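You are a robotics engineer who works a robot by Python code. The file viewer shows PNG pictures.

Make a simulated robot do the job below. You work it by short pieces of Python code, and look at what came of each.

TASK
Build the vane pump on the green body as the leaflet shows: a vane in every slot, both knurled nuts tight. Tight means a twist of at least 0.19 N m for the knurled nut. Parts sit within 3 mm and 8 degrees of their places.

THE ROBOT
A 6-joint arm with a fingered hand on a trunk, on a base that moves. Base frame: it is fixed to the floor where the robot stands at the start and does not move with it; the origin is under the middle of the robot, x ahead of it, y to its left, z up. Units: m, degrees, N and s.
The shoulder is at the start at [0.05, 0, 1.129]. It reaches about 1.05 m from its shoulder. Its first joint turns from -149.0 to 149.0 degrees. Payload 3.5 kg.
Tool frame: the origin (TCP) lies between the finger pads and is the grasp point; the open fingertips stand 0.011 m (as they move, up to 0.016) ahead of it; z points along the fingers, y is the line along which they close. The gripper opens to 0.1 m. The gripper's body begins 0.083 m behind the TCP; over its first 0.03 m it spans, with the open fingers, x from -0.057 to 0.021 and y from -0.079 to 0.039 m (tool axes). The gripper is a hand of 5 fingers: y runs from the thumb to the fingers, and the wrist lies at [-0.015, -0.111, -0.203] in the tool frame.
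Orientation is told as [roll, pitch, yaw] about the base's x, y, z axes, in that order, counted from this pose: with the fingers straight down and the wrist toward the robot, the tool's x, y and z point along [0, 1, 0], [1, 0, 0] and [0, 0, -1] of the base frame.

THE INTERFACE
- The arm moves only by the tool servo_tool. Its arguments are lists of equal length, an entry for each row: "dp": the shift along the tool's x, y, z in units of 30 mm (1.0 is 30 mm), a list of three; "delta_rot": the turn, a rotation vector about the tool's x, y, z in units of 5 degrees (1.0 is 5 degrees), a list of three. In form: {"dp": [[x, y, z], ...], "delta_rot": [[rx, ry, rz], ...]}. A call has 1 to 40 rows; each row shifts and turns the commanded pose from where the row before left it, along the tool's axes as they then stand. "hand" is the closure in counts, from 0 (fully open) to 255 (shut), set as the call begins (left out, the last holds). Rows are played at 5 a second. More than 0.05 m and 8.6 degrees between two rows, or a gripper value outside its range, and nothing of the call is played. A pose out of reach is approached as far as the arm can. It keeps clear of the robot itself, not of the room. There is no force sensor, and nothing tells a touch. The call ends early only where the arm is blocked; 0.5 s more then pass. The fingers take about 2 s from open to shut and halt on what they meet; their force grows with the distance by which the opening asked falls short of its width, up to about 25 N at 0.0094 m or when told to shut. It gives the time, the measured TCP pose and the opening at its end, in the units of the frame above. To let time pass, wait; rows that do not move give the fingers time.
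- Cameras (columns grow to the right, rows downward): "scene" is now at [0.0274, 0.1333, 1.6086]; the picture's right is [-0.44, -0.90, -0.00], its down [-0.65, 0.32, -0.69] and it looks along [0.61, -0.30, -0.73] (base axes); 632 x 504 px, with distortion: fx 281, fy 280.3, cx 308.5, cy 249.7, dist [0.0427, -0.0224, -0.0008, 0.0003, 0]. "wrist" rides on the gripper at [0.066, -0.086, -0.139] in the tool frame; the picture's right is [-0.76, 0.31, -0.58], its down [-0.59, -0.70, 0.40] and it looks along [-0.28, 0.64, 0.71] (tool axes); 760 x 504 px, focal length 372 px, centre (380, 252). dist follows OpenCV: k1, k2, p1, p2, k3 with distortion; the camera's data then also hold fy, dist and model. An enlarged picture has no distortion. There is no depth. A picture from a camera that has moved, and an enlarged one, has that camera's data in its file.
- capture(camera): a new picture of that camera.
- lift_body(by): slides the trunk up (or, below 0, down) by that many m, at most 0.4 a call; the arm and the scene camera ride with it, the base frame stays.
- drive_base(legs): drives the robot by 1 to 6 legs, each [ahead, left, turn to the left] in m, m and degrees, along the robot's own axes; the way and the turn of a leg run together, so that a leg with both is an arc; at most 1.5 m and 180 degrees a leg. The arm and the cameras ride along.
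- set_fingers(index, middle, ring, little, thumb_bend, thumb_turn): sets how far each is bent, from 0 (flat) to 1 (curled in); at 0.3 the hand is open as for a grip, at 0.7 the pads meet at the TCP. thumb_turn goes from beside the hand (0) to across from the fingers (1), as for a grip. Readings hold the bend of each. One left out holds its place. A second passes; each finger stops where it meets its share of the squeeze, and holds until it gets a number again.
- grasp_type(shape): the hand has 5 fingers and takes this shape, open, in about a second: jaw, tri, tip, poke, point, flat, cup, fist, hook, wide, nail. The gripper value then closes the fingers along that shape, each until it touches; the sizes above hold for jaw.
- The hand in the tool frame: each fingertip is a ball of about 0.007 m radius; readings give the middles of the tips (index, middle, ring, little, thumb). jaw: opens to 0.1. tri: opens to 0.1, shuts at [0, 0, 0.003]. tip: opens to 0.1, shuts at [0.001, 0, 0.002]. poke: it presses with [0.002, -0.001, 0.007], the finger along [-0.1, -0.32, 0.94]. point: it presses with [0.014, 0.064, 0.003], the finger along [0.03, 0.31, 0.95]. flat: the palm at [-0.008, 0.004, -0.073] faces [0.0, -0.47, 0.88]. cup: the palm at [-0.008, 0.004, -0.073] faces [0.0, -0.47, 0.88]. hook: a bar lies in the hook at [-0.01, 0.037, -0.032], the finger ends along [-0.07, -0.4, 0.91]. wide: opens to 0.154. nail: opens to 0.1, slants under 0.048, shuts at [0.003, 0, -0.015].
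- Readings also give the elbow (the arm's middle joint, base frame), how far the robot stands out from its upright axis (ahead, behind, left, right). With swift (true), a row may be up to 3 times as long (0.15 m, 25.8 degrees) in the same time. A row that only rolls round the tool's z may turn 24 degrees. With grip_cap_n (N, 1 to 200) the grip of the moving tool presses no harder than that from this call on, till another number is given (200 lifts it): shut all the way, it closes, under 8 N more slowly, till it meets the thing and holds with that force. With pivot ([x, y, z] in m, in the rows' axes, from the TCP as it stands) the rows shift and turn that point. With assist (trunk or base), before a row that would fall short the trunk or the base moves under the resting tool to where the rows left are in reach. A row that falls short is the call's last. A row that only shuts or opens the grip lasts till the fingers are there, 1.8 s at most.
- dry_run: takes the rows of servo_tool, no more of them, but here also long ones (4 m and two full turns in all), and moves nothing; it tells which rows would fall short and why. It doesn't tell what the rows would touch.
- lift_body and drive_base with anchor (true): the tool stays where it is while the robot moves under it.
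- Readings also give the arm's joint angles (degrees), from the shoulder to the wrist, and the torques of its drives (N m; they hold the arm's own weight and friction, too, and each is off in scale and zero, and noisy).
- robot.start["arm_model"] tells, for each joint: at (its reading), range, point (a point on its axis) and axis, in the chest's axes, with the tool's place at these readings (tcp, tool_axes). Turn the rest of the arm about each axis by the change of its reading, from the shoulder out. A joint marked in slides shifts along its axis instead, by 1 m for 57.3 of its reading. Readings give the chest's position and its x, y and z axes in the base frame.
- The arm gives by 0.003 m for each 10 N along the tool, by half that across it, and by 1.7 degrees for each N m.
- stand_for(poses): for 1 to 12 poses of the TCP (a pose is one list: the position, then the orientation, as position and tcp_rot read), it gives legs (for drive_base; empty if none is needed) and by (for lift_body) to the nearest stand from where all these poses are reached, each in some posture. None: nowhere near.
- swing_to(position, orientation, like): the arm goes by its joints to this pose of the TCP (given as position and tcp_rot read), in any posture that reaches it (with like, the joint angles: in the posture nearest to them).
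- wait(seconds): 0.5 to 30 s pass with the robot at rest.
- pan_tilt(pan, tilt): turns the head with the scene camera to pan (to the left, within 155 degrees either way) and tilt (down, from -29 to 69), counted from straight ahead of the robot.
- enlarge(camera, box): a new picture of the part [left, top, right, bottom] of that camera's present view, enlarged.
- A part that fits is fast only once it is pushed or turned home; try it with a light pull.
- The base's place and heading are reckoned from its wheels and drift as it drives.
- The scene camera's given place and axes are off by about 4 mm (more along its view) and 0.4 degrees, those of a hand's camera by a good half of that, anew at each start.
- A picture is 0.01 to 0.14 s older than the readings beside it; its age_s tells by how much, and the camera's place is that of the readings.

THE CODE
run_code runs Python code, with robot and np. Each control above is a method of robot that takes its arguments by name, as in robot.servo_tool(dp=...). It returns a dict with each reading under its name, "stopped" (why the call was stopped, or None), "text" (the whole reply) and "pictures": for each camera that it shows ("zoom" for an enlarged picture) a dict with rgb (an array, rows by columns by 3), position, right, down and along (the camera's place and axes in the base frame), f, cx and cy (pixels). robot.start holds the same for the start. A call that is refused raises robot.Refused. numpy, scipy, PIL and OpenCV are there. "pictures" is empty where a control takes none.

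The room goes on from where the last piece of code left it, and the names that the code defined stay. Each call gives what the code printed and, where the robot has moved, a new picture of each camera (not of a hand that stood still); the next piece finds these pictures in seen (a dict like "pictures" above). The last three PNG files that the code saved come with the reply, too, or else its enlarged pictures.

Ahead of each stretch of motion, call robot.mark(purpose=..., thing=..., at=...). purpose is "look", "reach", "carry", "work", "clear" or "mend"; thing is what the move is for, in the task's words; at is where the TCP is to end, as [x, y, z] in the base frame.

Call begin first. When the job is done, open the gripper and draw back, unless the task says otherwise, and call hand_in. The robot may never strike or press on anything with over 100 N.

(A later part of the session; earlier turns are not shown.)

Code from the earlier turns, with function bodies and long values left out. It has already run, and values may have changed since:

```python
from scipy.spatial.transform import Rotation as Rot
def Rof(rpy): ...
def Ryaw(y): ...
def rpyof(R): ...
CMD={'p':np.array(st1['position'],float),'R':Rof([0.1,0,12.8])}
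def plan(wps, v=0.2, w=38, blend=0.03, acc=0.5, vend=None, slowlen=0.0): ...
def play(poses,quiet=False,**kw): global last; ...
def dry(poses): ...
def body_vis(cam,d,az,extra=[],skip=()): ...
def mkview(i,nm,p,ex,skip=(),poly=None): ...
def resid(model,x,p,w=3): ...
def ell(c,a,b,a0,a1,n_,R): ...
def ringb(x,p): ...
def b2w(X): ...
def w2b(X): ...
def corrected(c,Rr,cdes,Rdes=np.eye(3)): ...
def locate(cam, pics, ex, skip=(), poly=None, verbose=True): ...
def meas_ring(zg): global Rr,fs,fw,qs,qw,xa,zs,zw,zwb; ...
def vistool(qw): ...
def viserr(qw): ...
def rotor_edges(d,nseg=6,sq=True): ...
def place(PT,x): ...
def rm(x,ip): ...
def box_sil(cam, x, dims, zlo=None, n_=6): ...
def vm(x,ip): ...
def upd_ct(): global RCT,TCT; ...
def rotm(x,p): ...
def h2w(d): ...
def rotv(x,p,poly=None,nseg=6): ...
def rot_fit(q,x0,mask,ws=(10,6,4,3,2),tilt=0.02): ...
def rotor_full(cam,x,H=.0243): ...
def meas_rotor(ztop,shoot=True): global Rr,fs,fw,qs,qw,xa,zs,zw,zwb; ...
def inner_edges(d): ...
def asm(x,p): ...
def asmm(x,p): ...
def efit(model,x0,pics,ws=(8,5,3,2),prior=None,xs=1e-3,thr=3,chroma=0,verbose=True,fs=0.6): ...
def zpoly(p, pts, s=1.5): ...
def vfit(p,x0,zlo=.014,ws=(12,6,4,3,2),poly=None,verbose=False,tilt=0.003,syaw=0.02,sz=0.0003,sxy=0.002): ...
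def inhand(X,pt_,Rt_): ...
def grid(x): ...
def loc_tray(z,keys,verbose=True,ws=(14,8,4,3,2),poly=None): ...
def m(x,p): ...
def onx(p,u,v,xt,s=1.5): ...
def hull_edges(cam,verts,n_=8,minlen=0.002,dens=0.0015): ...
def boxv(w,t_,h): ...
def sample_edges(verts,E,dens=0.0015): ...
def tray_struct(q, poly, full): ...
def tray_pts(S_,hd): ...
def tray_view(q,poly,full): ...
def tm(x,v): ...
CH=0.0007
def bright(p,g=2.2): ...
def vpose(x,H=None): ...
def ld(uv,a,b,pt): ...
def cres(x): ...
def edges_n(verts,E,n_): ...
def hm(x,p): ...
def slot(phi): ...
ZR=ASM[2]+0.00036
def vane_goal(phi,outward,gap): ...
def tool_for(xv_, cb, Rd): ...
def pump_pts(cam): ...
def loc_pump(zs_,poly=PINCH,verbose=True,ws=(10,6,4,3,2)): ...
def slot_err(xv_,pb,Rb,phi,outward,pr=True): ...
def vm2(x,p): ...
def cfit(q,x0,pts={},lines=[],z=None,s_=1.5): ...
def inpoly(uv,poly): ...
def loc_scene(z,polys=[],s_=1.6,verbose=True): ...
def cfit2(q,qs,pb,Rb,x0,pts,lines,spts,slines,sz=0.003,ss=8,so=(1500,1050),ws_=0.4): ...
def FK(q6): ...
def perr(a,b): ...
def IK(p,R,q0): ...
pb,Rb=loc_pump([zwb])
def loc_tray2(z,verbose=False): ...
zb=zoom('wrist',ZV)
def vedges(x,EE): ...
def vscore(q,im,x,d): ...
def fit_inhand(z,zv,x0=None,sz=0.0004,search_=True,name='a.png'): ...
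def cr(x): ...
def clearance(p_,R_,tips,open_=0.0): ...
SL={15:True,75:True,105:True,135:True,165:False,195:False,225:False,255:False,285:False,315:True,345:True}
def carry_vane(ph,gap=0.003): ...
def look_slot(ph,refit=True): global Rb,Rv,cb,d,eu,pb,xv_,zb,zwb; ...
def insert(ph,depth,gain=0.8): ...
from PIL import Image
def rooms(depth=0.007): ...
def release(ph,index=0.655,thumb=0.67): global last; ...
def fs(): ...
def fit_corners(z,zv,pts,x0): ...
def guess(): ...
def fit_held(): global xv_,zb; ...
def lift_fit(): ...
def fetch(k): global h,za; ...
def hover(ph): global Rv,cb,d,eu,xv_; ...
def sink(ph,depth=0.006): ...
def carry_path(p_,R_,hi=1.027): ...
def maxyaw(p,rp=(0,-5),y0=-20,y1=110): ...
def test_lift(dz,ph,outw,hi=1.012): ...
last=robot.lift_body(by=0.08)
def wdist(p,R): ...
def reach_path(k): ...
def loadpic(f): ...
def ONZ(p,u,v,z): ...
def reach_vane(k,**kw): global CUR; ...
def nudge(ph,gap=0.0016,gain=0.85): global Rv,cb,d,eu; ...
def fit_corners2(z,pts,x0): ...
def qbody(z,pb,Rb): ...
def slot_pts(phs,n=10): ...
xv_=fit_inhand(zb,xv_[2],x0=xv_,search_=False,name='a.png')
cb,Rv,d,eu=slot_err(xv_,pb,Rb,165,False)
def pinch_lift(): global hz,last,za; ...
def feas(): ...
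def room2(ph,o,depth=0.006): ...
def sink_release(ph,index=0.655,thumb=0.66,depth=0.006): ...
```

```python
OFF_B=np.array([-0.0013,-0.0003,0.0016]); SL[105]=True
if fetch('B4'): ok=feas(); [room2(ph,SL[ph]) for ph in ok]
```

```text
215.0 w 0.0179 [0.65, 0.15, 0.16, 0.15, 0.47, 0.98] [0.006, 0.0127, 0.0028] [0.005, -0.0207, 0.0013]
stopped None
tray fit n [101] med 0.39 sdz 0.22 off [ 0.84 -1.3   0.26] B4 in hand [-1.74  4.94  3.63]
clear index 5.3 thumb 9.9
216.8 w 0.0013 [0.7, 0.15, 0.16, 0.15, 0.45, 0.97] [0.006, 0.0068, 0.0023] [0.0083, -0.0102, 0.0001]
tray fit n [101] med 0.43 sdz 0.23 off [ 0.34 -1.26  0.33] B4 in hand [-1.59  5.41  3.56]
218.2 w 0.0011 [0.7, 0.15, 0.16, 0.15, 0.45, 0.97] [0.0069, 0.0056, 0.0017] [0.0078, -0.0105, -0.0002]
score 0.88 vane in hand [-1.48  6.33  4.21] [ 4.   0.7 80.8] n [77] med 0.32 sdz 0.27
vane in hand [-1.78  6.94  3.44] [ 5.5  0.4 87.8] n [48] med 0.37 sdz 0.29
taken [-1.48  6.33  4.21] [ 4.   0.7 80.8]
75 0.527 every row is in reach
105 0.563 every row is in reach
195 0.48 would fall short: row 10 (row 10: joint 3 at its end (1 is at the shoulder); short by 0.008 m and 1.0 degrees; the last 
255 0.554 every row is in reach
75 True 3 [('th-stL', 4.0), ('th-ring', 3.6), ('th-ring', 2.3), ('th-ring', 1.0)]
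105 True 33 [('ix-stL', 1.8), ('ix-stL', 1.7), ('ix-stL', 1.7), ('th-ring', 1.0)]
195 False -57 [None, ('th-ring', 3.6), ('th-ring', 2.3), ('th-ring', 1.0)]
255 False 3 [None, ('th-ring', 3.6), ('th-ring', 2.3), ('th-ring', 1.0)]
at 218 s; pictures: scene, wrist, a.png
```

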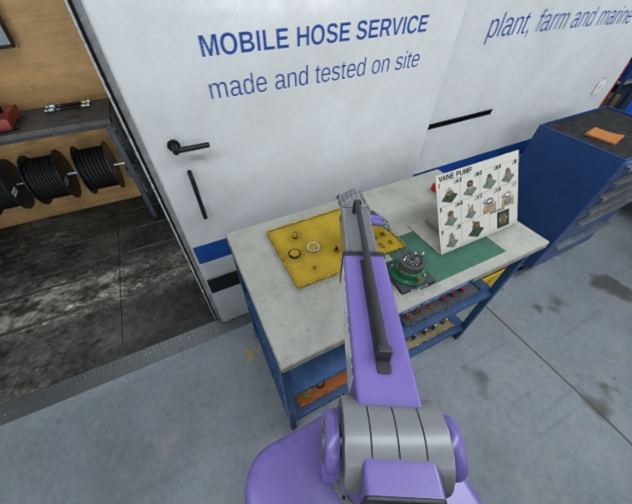

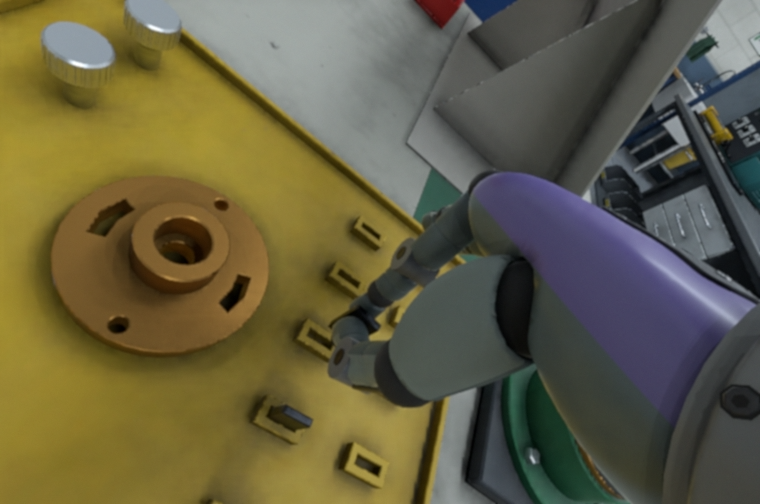

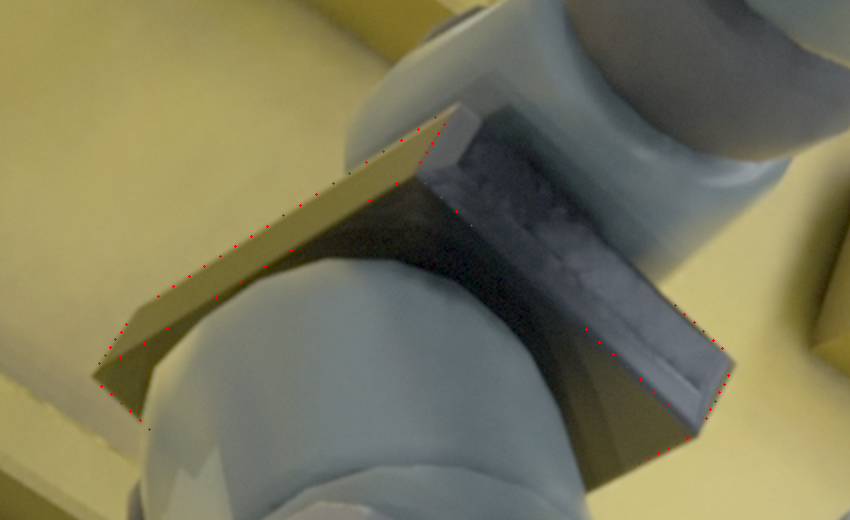

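```python
p_,R_=tool_for(xv_,*vane_goal(195,False,0.003)); p_=p_-OFF_B; p0=CMD['p'].copy(); dv=(p0-p_)*[1,1,0]; dv/=np.linalg.norm(dv)
e_=rpyof(R_)
ps=plan([(np.r_[(p0-dv*0.01)[:2],1.0],CMD['yaw']),(np.r_[(p_+dv*0.06)[:2],1.027],-75),(np.r_[p_[:2],1.024],Rof([e_[0]/2,e_[1]/2,-69])),(p_+[0,0,0.008],R_),(p_,R_)],v=0.16,w=35,acc=0.3,blend=[0.04,0.03,0.012,0.004],vend=0.015,slowlen=0.004)
t_=dry(ps+[(p_-[0,0,0.012],R_)]); print(t_[:200])
for p,R in ps[-8:]:
    f=w2b(p+R@Ryaw(0).T@(xv_[:3]+[0,0,-0.025])); print((f*1e3).round(1),round(rpyof(R)[2]),round(wdist(p,R),3),clearance(p,R,last['fingertips']))
if t_.startswith('every'):
    robot.mark(purpose='carry',thing='vane into a rotor slot',at=list(p_-[0,0,0.009]))
    play(ps); look_slot(195); fs()
    x2=fit_inhand(zb,xv_[2],x0=xv_,search_=False,name='a.png'); slot_err(x2,pb,Rb,195,False)
```

```text
would fall short: row 13 (row 13: joint 3 at its end (1 is at the shoulder); short by 0.007 m and 2.0 degrees; the last pose is in reach with the trunk moved by -0.1 m; with assist the robot looks for
[54.5 13.6 69.2] -75 0.552 {}
[25.3  5.1 71.2] -73 0.531 {}
[-3.9 -3.4 70.2] -71 0.508 {}
[-19.9  -7.9  58.2] -65 0.49 {}
[-20.   -7.6  43.5] -60 0.484 {}
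[-20.   -7.5  33.9] -57 0.481 {}
[-20.   -7.5  29.7] -57 0.481 {}
[-20.   -7.5  27.1] -57 0.481 {}
at 218 s; pictures: scene, wrist
```

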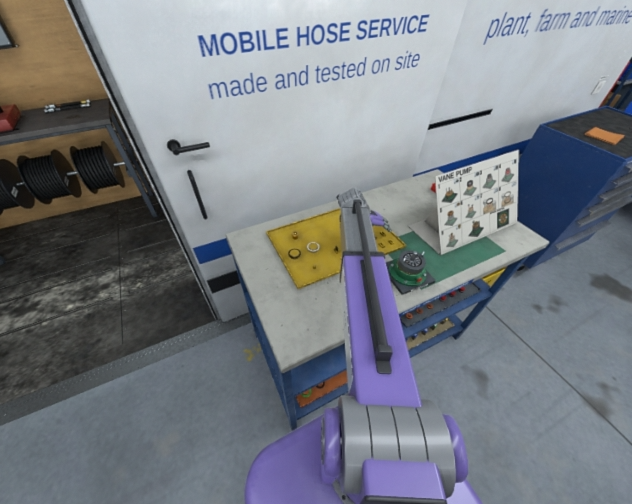

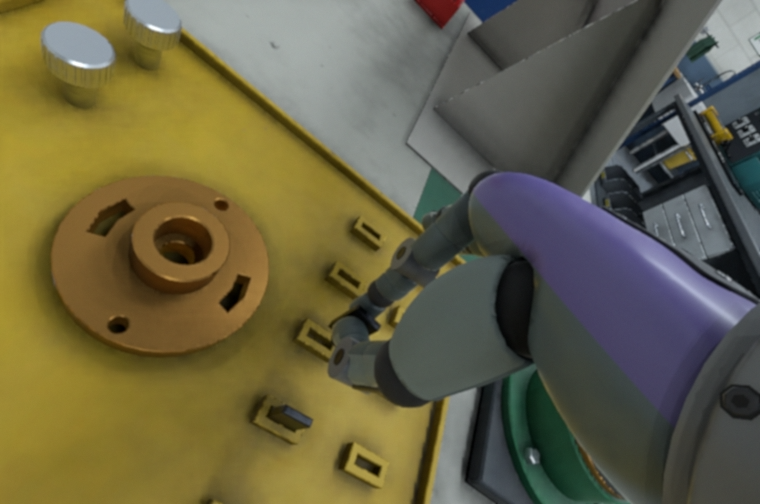

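```python
cbg,Rd=vane_goal(195,False,0.0033)
for al in (-4,4):
  for be in (-3,3):
    p_,R_=tool_for(xv_,cbg,Rd@Rot.from_euler('xy',[al,be],degrees=True).as_matrix()); print(al,be,rpyof(R_).round(1),round(wdist(p_,R_),3))
best=max(((al,be) for al in(-4,4) for be in(-3,3)),key=lambda t:wdist(*tool_for(xv_,cbg,Rd@Rot.from_euler('xy',t,degrees=True).as_matrix())))
p_,R_=tool_for(xv_,cbg,Rd@Rot.from_euler('xy',best,degrees=True).as_matrix()); p_=p_-OFF_B
ps=carry_path(p_,R_); t_=dry(ps+[(p_-[0,0,0.012],R_)]); print(t_[:200]); print(clearance(p_+OFF_B-[0,0,0.009],R_,last['fingertips'],0.004))
if t_.startswith('every'):
    robot.mark(purpose='carry',thing='vane into a rotor slot',at=list(p_-[0,0,0.009]))
    play(ps); look_slot(195); fs()
    x2=fit_inhand(zb,xv_[2],x0=xv_,search_=False,name='a.png'); slot_err(x2,pb,Rb,195,False)
```

```text
-4 -3 [  2.4  -8.4 -57.1] 0.463
-4 3 [ -3.6  -7.5 -56.2] 0.474
4 -3 [  3.6  -0.5 -56.8] 0.488
4 3 [ -2.3   0.4 -56.7] 0.499
every row is in reach
fingertips at the last pose, as now bent (base frame): [[0.639, -0.213, 0.969], [0.667, -0.285, 0.976], [0.648, -0.291, 0.983], [0.627, -0.29, 1.0], [0.633, -0.198, 0.971]]
{}
t=221.0 rows=13 pos=[0.6297, -0.2108, 0.984] rot=[-2.5, 0.4, -57.1] err_mm=[-1.1 -0.3  1.9] err_deg=[-0.11  0.15 -0.35] w=0.0011 stop=None
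   q=[48.4, 87.6, 0.0, 1.0, -17.7, -54.8, 26.6] tq=[-0.25, 19.35, 0.66, -1.53, -0.33, 1.13, 0.02] chestz=1.2097
pump fit n [262] med 0.42 sd [0.04 0.08 0.12] off [-2.36  0.05  2.41]
slot 195: radial 0.82 tang -0.74 gap 4.10 mm; tilt_u 4.0 tilt_t 3.0 yaw -0.2
221.0 w 0.0011 [0.7, 0.15, 0.16, 0.15, 0.45, 0.97] [0.0069, 0.0056, 0.0017] [0.0078, -0.0105, -0.0002]
vane in hand [-1.76  6.5   4.56] [ 4.1  0.6 79.8] n [75] med 0.37 sdz 0.26
slot 195: radial 0.64 tang -1.09 gap 4.46 mm; tilt_u 4.1 tilt_t 3.0 yaw -1.3
at 221 s; pictures: scene, wrist, b.png, a.png
```

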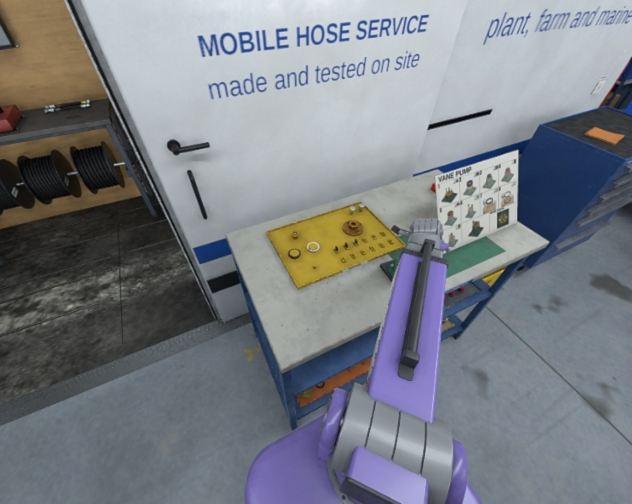

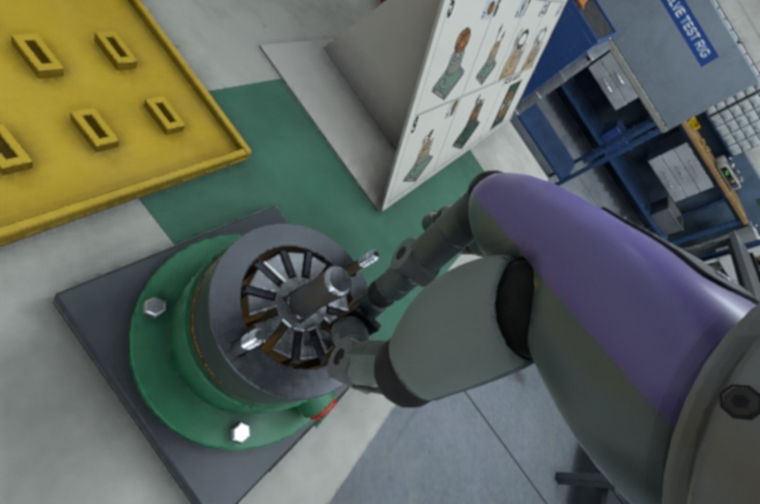

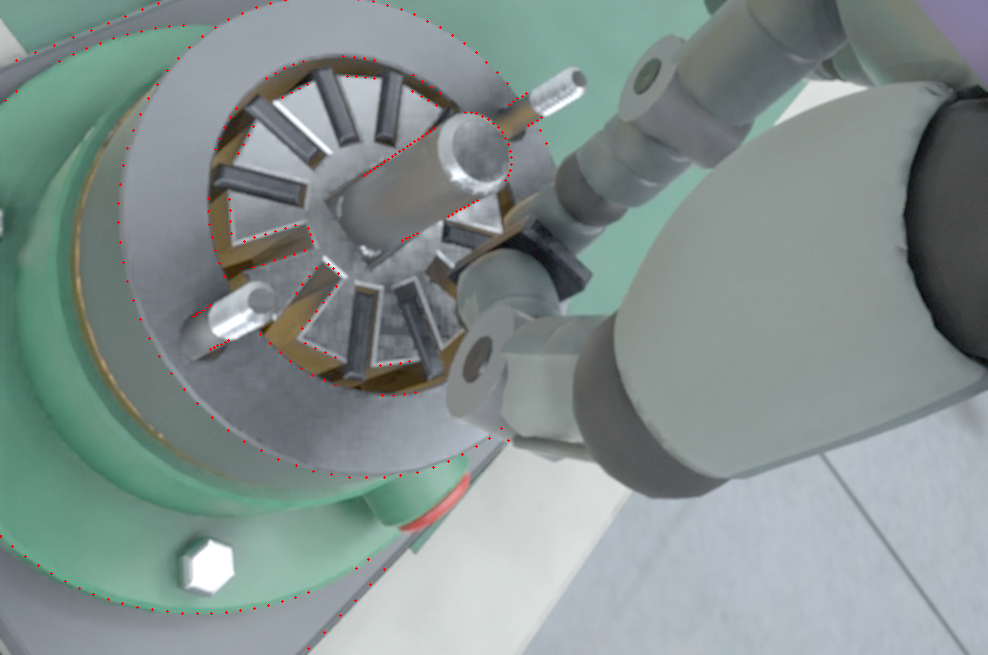

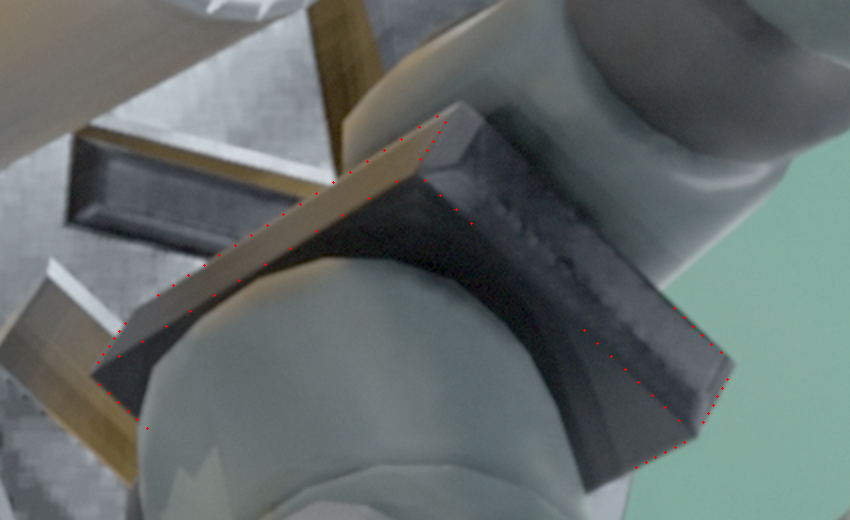

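```python
xv_=(xv_+x2)/2; cb,Rv,d,eu=slot_err(xv_,pb,Rb,195,False)
nudge(195,gap=0.0016,gain=0.8)
```

```text
slot 195: radial 0.73 tang -0.92 gap 4.28 mm; tilt_u 4.0 tilt_t 3.0 yaw -0.7
t=221.7 rows=2 pos=[0.6292, -0.2108, 0.9797] rot=[-2.5, 0.4, -57.1] err_mm=[-2.5  0.1  0.2] err_deg=[-0.11  0.15 -0.35] w=0.0011 stop=None
   q=[48.4, 87.2, 0.0, 1.1, -17.8, -54.5, 26.8] tq=[-0.04, 19.29, 0.55, -2.35, -0.3, 1.07, -0.06] chestz=1.2097
pump fit n [246] med 0.42 sd [0.04 0.08 0.12] off [-2.    0.22  2.2 ]
slot 195: radial -0.26 tang -0.19 gap 1.39 mm; tilt_u 4.0 tilt_t 3.0 yaw -0.7
at 222 s; pictures: scene, wrist, a.png, b.png
```

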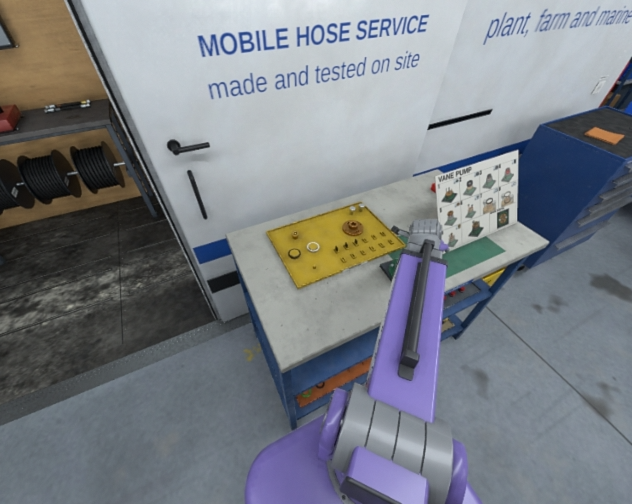

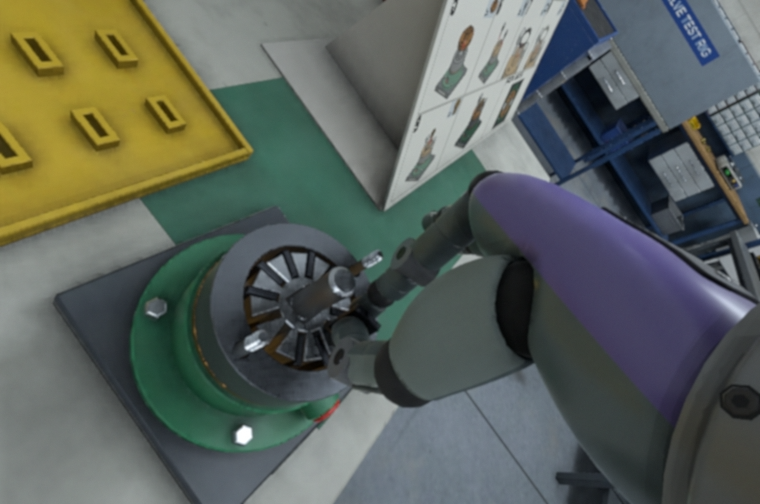

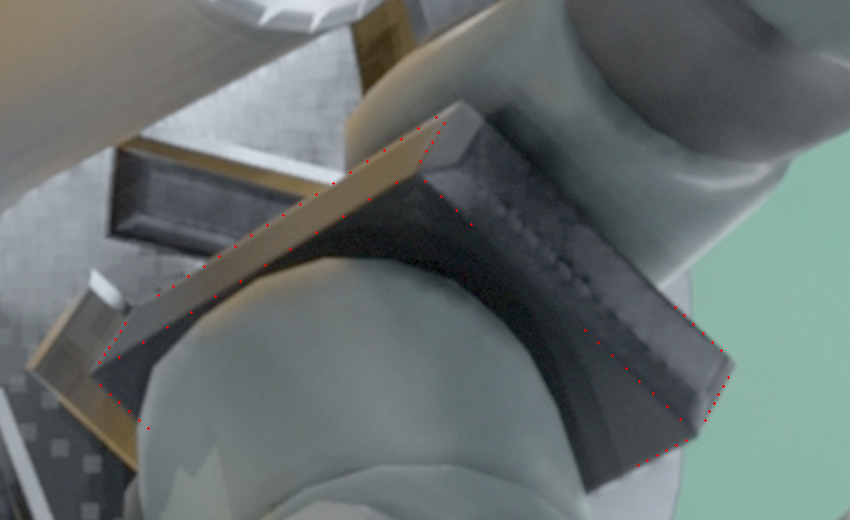

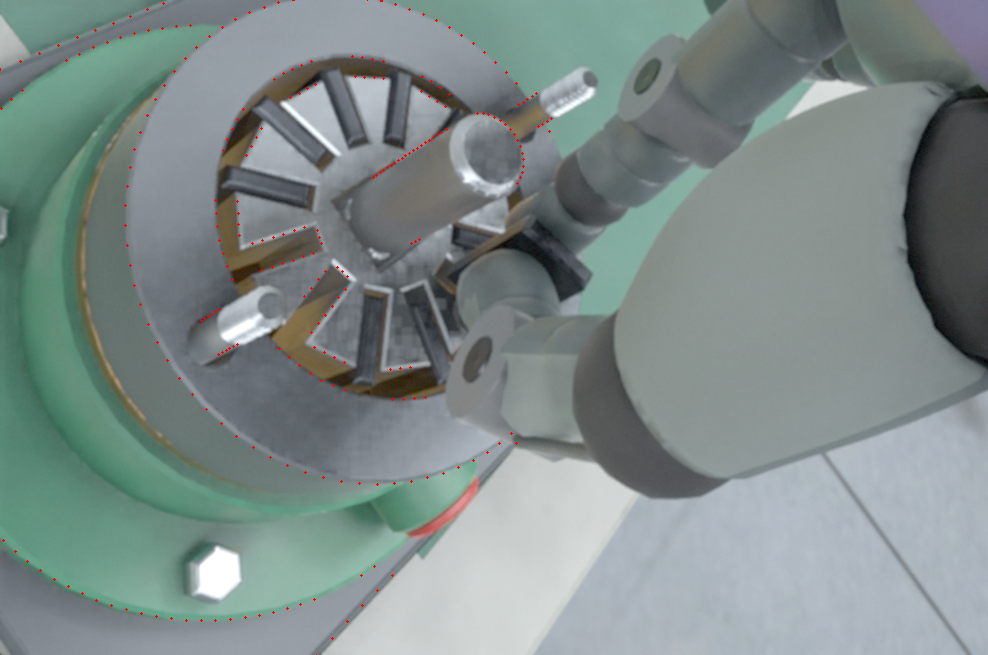

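```python
d[0],d[1]=-0.0001/0.55,-0.00033/0.55
sink_release(195,depth=0.0055)
```

```text
t=223.7 rows=5 pos=[0.6301, -0.2111, 0.9734] rot=[-2.4, 0.3, -56.6] err_mm=[-1.6  0.2  0.8] err_deg=[-0.14  0.01  0.15] w=0.001 stop=None
   q=[48.5, 86.4, 0.0, 1.2, -17.6, -53.5, 26.4] tq=[0.1, 18.74, 0.04, -1.72, -0.33, 1.16, -0.04] chestz=1.2097
pump fit n [238] med 0.41 sd [0.05 0.07 0.12] off [-1.35 -0.45  1.35]
slot 195: radial -0.44 tang 1.00 gap -6.36 mm; tilt_u 4.0 tilt_t 3.0 yaw -0.5
223.7 w 0.001 [0.71, 0.15, 0.16, 0.15, 0.45, 0.97] [0.0069, 0.0056, 0.0017] [0.0078, -0.0105, -0.0002]
vane in hand [-1.77  6.5   4.63] [ 4.   0.5 82.4] n [57] med 0.52 sdz 0.30
slot 195: radial -0.50 tang 0.86 gap -6.11 mm; tilt_u 4.1 tilt_t 2.9 yaw 1.6
slip 0.25 rot 2.1
NOT released
at 224 s; pictures: scene, wrist, a.png, b.png
```

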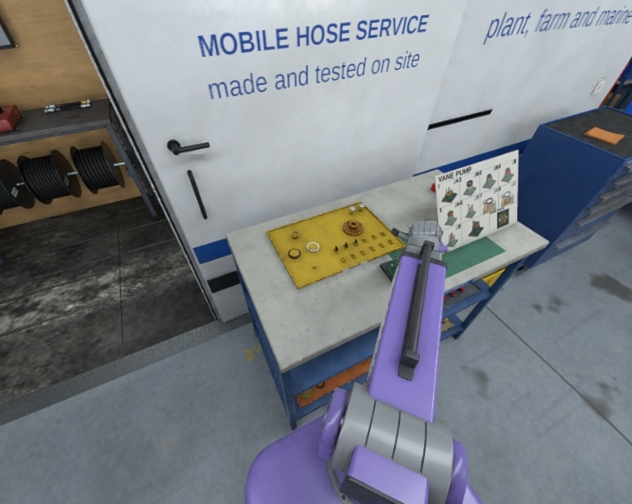

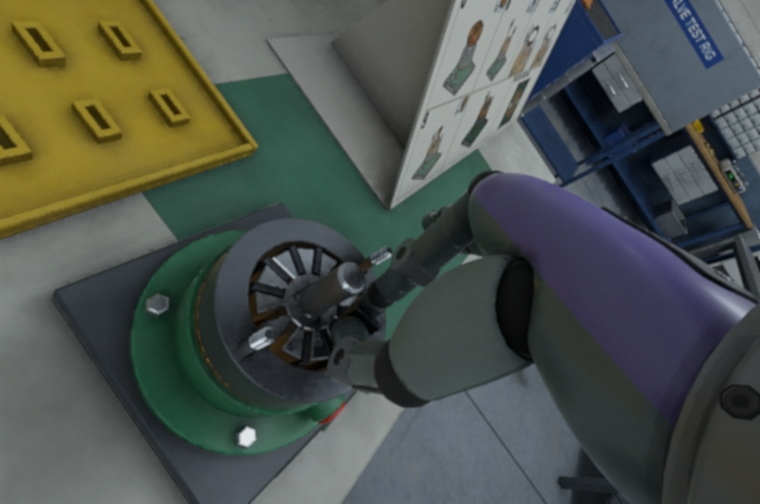

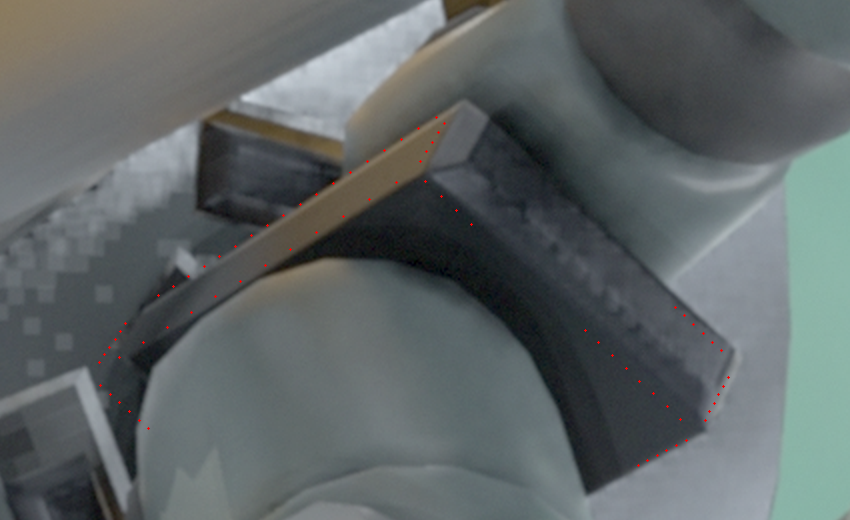

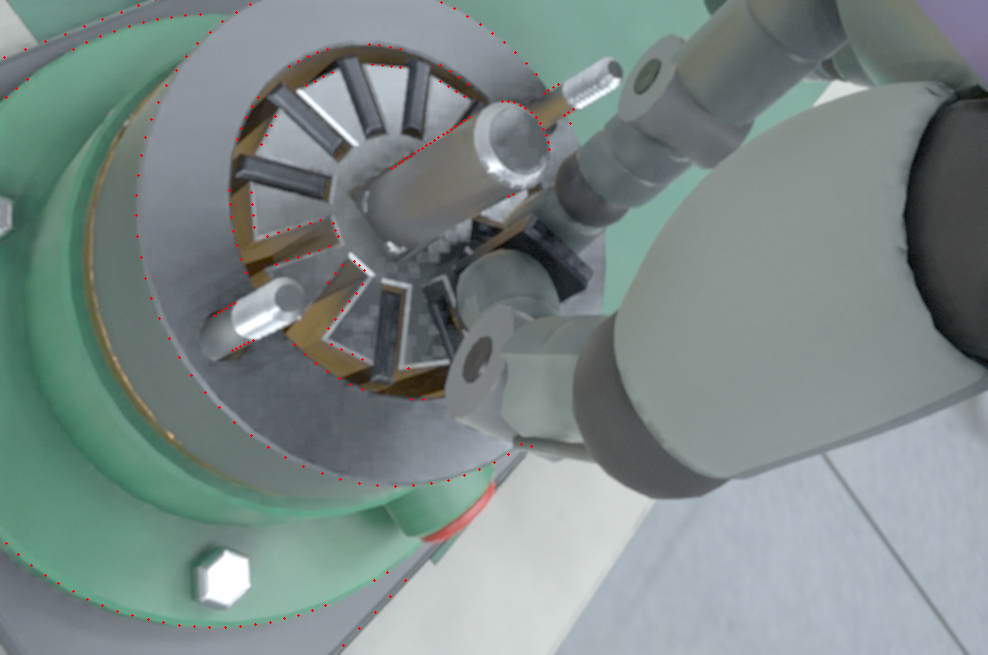

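```python
release(195,0.655,0.66); fs()
```

```text
0.0167 [0.0057, 0.0111, 0.0027] [0.0045, -0.021, 0.0011]
225.0 w 0.0167 [0.69, 0.15, 0.16, 0.15, 0.47, 0.98] [0.0057, 0.0111, 0.0027] [0.0045, -0.021, 0.0011]
at 225 s; pictures: scene, wrist, a.png
```

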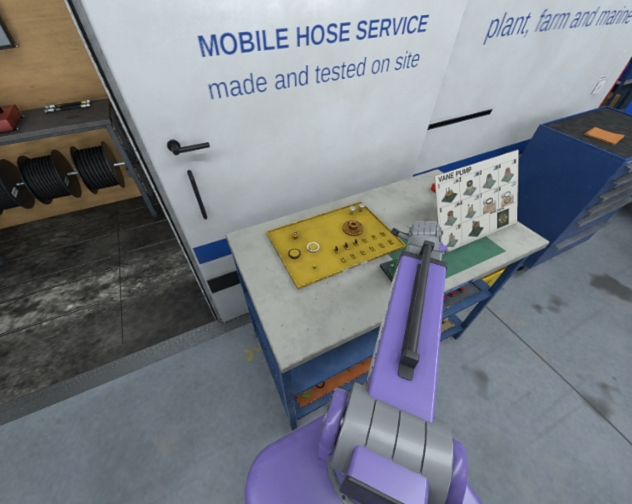

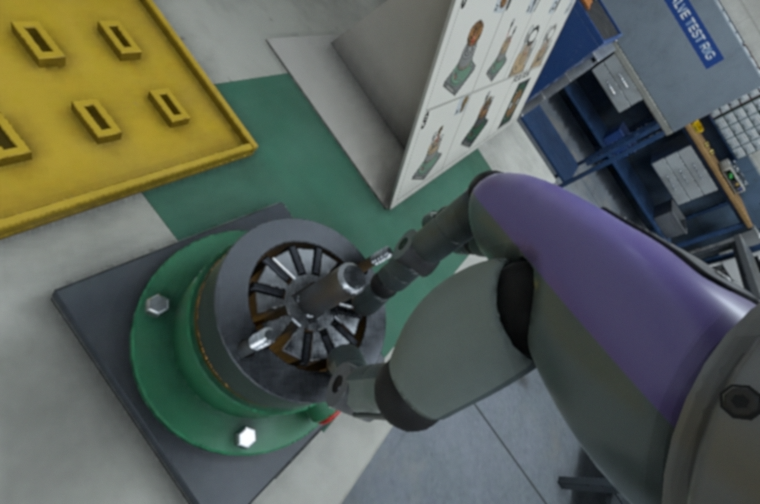

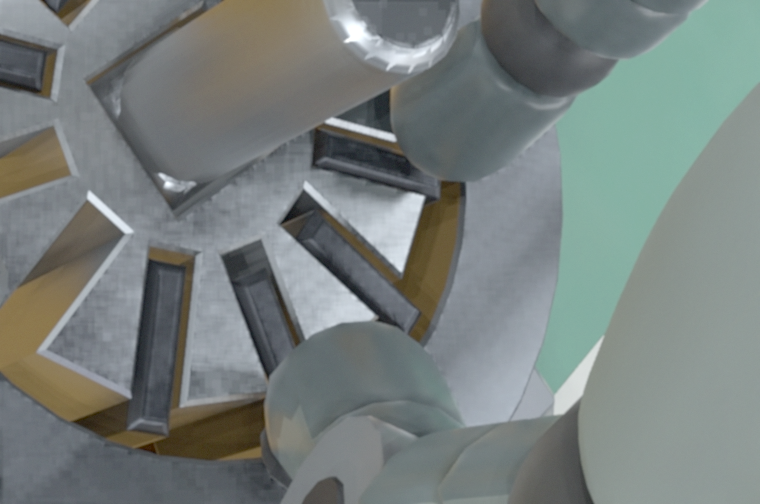

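```python
OFF_B=np.array([-0.0015,-0.0002,0.0017]); OFF_T=np.array([-0.0003,-0.0009,0.0009])
if fetch('B3'): ok=feas(); [room2(ph,SL[ph]) for ph in ok]
```

```text
228.4 w 0.0196 [0.65, 0.15, 0.16, 0.15, 0.47, 0.98] [0.0064, 0.0135, 0.0025] [0.0045, -0.021, 0.0011]
stopped None
tray fit n [95] med 0.45 sdz 0.22 off [0.12 0.13 0.03] B3 in hand [0.11 5.66 3.46]
clear index 4.3 thumb 12.0
229.7 w 0.0014 [0.71, 0.15, 0.16, 0.15, 0.45, 0.97] [0.0062, 0.0063, 0.0022] [0.0082, -0.0096, -0.0002]
tray fit n [101] med 0.41 sdz 0.22 off [-0.14 -0.47  0.09] B3 in hand [-0.41  6.05  3.4 ]
231.0 w 0.0013 [0.71, 0.15, 0.16, 0.15, 0.45, 0.97] [0.0065, 0.0043, 0.0006] [0.0076, -0.0101, 0.0009]
score 0.94 vane in hand [-2.87  7.36  3.85] [-2.9  2.  79. ] n [74] med 0.28 sdz 0.26
vane in hand [-2.83  6.86  3.21] [-1.  -0.5 85.3] n [60] med 0.39 sdz 0.28
taken [-2.87  7.36  3.85] [-2.9  2.  79. ]
75 0.536 every row is in reach
105 0.548 every row is in reach
255 0.547 every row is in reach
75 True 5 [None, None, ('th-ring', 3.4), ('th-ring', 2.6)]
105 True 35 [('ix-stL', 3.0), ('ix-stL', 2.6), ('ix-stL', 2.6), ('th-ring', 2.6)]
255 False 5 [None, None, ('th-ring', 3.4), ('th-ring', 2.6)]
at 231 s; pictures: scene, wrist, a.png
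```

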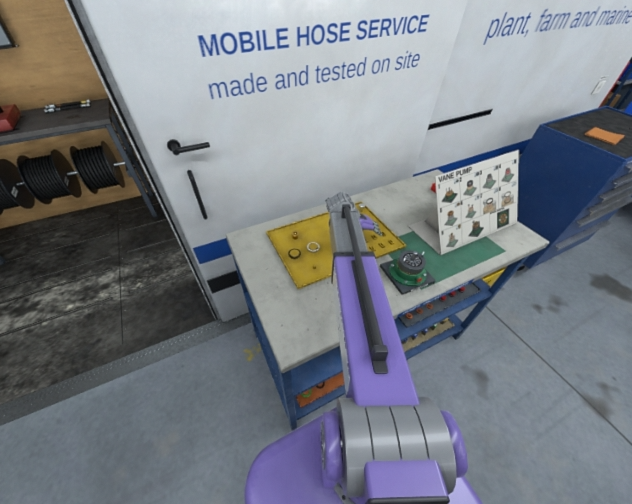

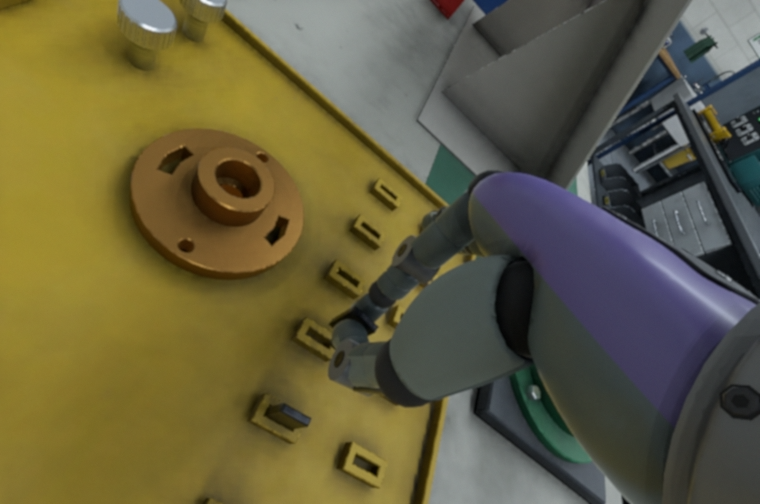

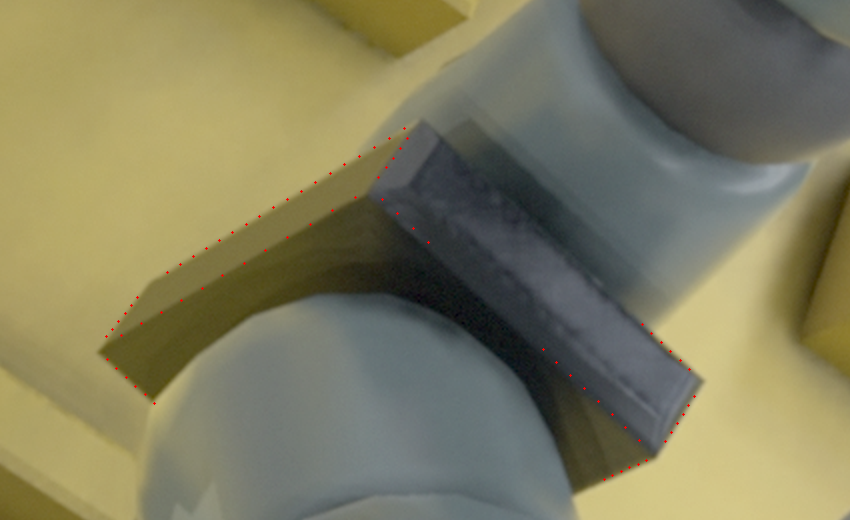

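```python
def hover(ph):
    global xv_,cb,Rv,d,eu
    carry_vane(ph); look_slot(ph); fs()
    x2=fit_inhand(zb,xv_[2],x0=xv_,search_=False,name=None); slot_err(x2,pb,Rb,ph,SL[ph])
    xv_=(xv_+x2)/2; cb,Rv,d,eu=slot_err(xv_,pb,Rb,ph,SL[ph])
hover(105)
```

```text
t=236.0 rows=19 pos=[0.6506, -0.1799, 0.9831] rot=[2.3, 2.4, 35.1] err_mm=[-1.3  0.1  1.6] err_deg=[-0.12 -0.14  0.06] w=0.0011 stop=None
   q=[58.1, 88.0, 0.0, 6.9, 34.5, -84.7, -81.7] tq=[0.24, 22.83, 0.25, -1.19, 0.78, 0.24, -0.02] chestz=1.2089
pump fit n [187] med 0.27 sd [0.08 0.07 0.18] off [-0.26  0.61  0.61]
slot 105: radial 0.13 tang -1.51 gap 1.87 mm; tilt_u -0.2 tilt_t 0.3 yaw 0.1
236.0 w 0.0011 [0.71, 0.15, 0.16, 0.15, 0.45, 0.97] [0.0065, 0.0043, 0.0006] [0.0076, -0.0101, 0.0009]
vane in hand [-2.98  7.58  3.97] [-2.2  2.1 80. ] n [76] med 0.25 sdz 0.26
slot 105: radial 0.30 tang -1.09 gap 2.00 mm; tilt_u 0.5 tilt_t 0.3 yaw 1.1
slot 105: radial 0.21 tang -1.30 gap 1.93 mm; tilt_u 0.2 tilt_t 0.3 yaw 0.6
at 236 s; pictures: scene, wrist, a.png, b.png
```

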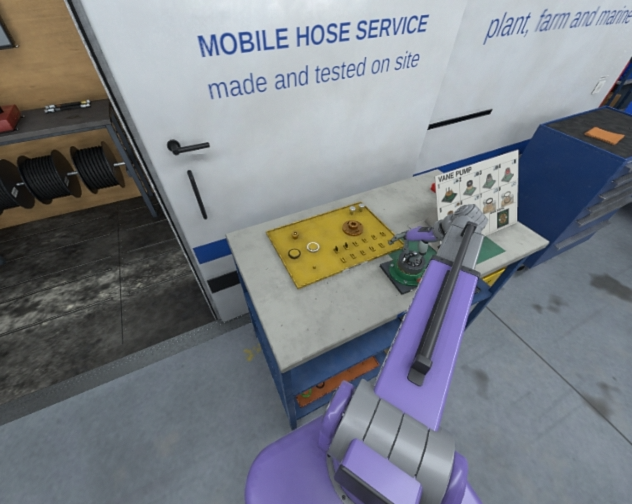

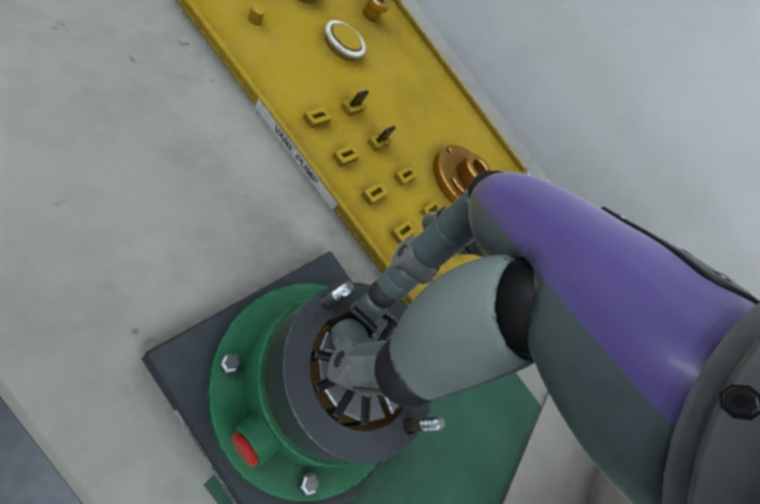

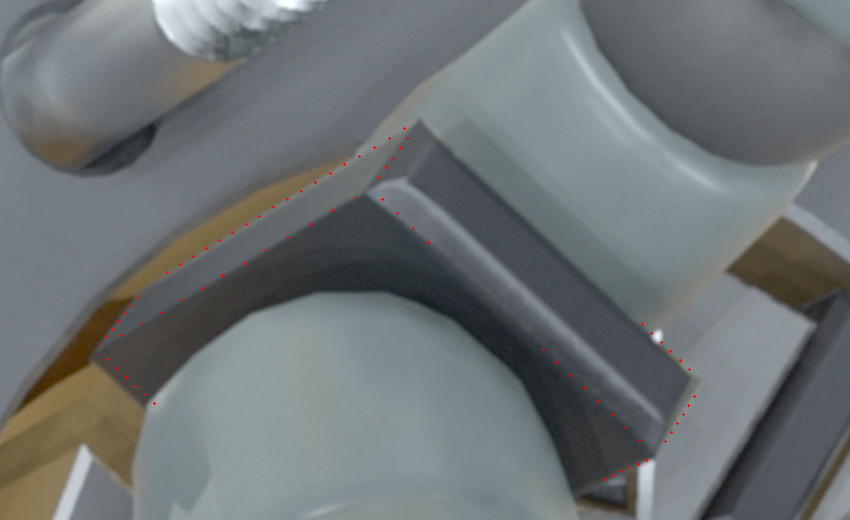

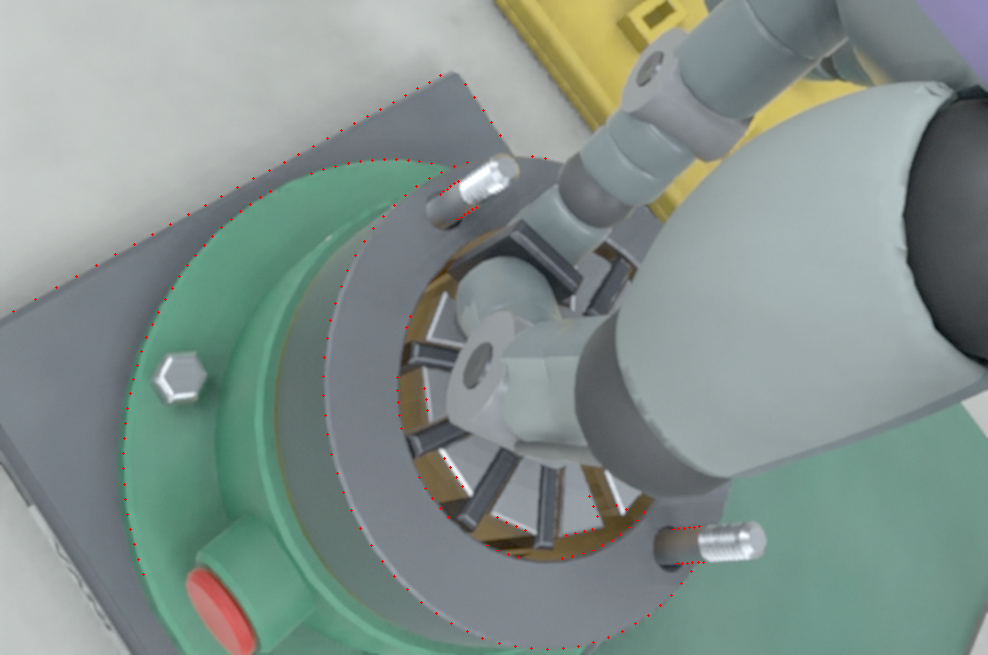

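```python
xv_=fit_inhand(zb,xv_[2],x0=xv_,search_=False,name=None); cb,Rv,d,eu=slot_err(xv_,pb,Rb,105,True)
nudge(105,gap=0.0016,gain=0.85)
```

```text
vane in hand [-3.02  7.61  4.02] [-2.2  2.1 79.9] n [76] med 0.25 sdz 0.26
slot 105: radial 0.30 tang -1.05 gap 2.05 mm; tilt_u 0.5 tilt_t 0.3 yaw 0.9
t=236.7 rows=2 pos=[0.6515, -0.1808, 0.9814] rot=[2.3, 2.4, 35.1] err_mm=[ 0.3 -0.2  0.4] err_deg=[-0.12 -0.14  0.06] w=0.0011 stop=None
   q=[58.1, 88.0, 0.0, 6.9, 34.6, -84.8, -81.8] tq=[0.15, 23.06, 0.5, -1.54, 0.82, 0.11, 0.01] chestz=1.2089
pump fit n [184] med 0.23 sd [0.08 0.07 0.17] off [0.03 0.9  1.34]
slot 105: radial 0.20 tang -0.55 gap 2.33 mm; tilt_u 0.5 tilt_t 0.3 yaw 0.9
at 237 s; pictures: scene, wrist, a.png, b.png
```

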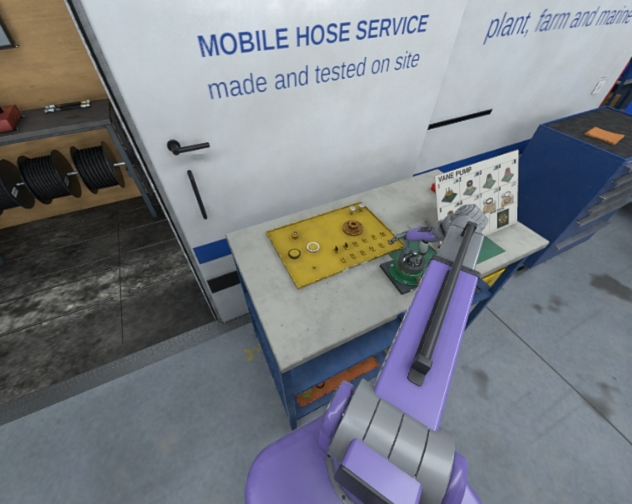

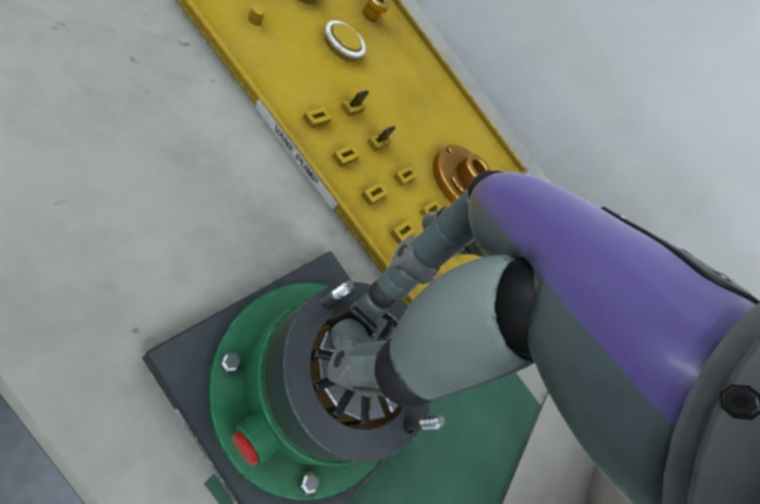

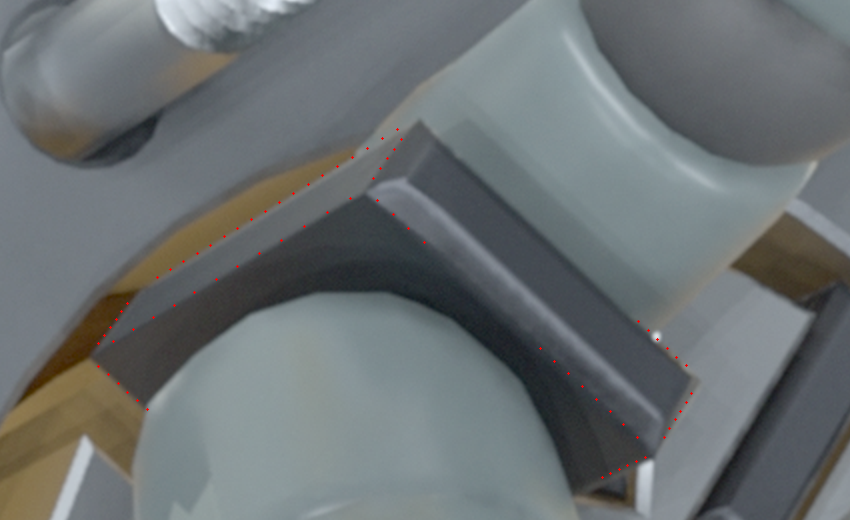

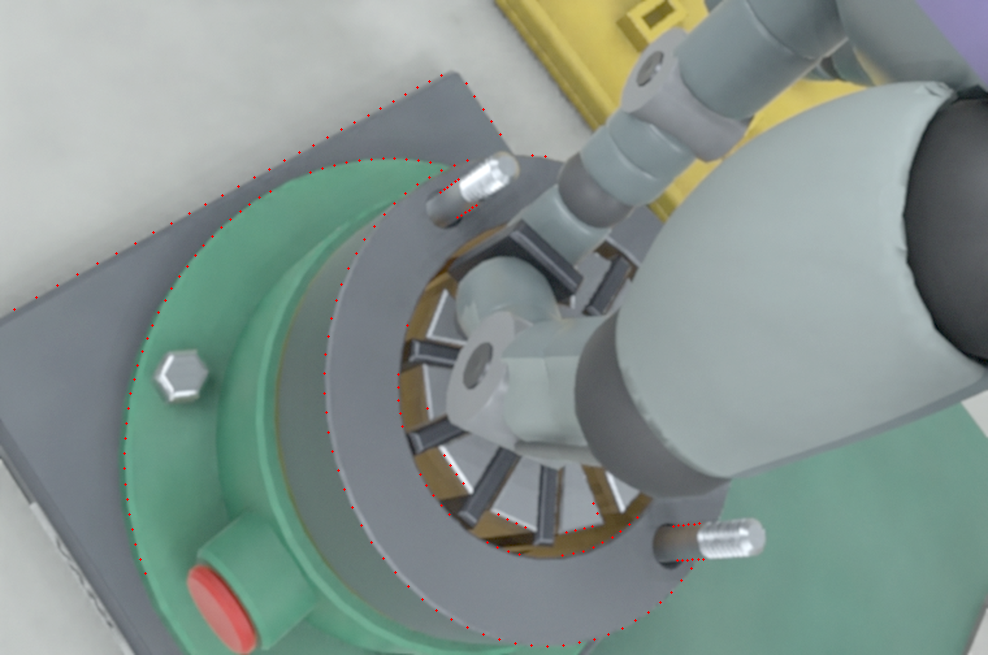

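```python
d[0],d[1]=0.0002/0.55*0.7,-0.00036/0.55
sink_release(105,index=0.66,depth=0.006)
```

```text
t=237.9 rows=5 pos=[0.6505, -0.1818, 0.9742] rot=[2.4, 2.5, 35.0] err_mm=[-0.4 -0.9  1.5] err_deg=[-0.1  -0.   -0.04] w=0.0011 stop=None
   q=[58.2, 87.2, 0.0, 6.9, 34.6, -84.1, -82.3] tq=[0.46, 22.02, 0.23, -1.84, 0.89, 0.19, -0.16] chestz=1.2089
pump fit n [174] med 0.24 sd [0.08 0.06 0.17] off [-0.1   1.06  1.69]
slot 105: radial 0.27 tang -0.13 gap -5.65 mm; tilt_u 0.5 tilt_t 0.3 yaw 0.9
237.9 w 0.0011 [0.71, 0.15, 0.16, 0.15, 0.45, 0.97] [0.0065, 0.0043, 0.0006] [0.0076, -0.0101, 0.0009]
vane in hand [-3.29  7.73  4.55] [-2.   1.9 79.8] n [76] med 0.37 sdz 0.28
slot 105: radial 0.41 tang 0.21 gap -5.10 mm; tilt_u 0.7 tilt_t 0.1 yaw 0.8
slip 0.53 rot 0.2
0.0177 [0.0056, 0.0105, 0.0032] [0.0048, -0.0212, 0.001]
238.9 w 0.0177 [0.68, 0.15, 0.16, 0.15, 0.47, 0.97] [0.0056, 0.0105, 0.0032] [0.0048, -0.0212, 0.001]
at 239 s; pictures: scene, wrist, b.png, a.png
```

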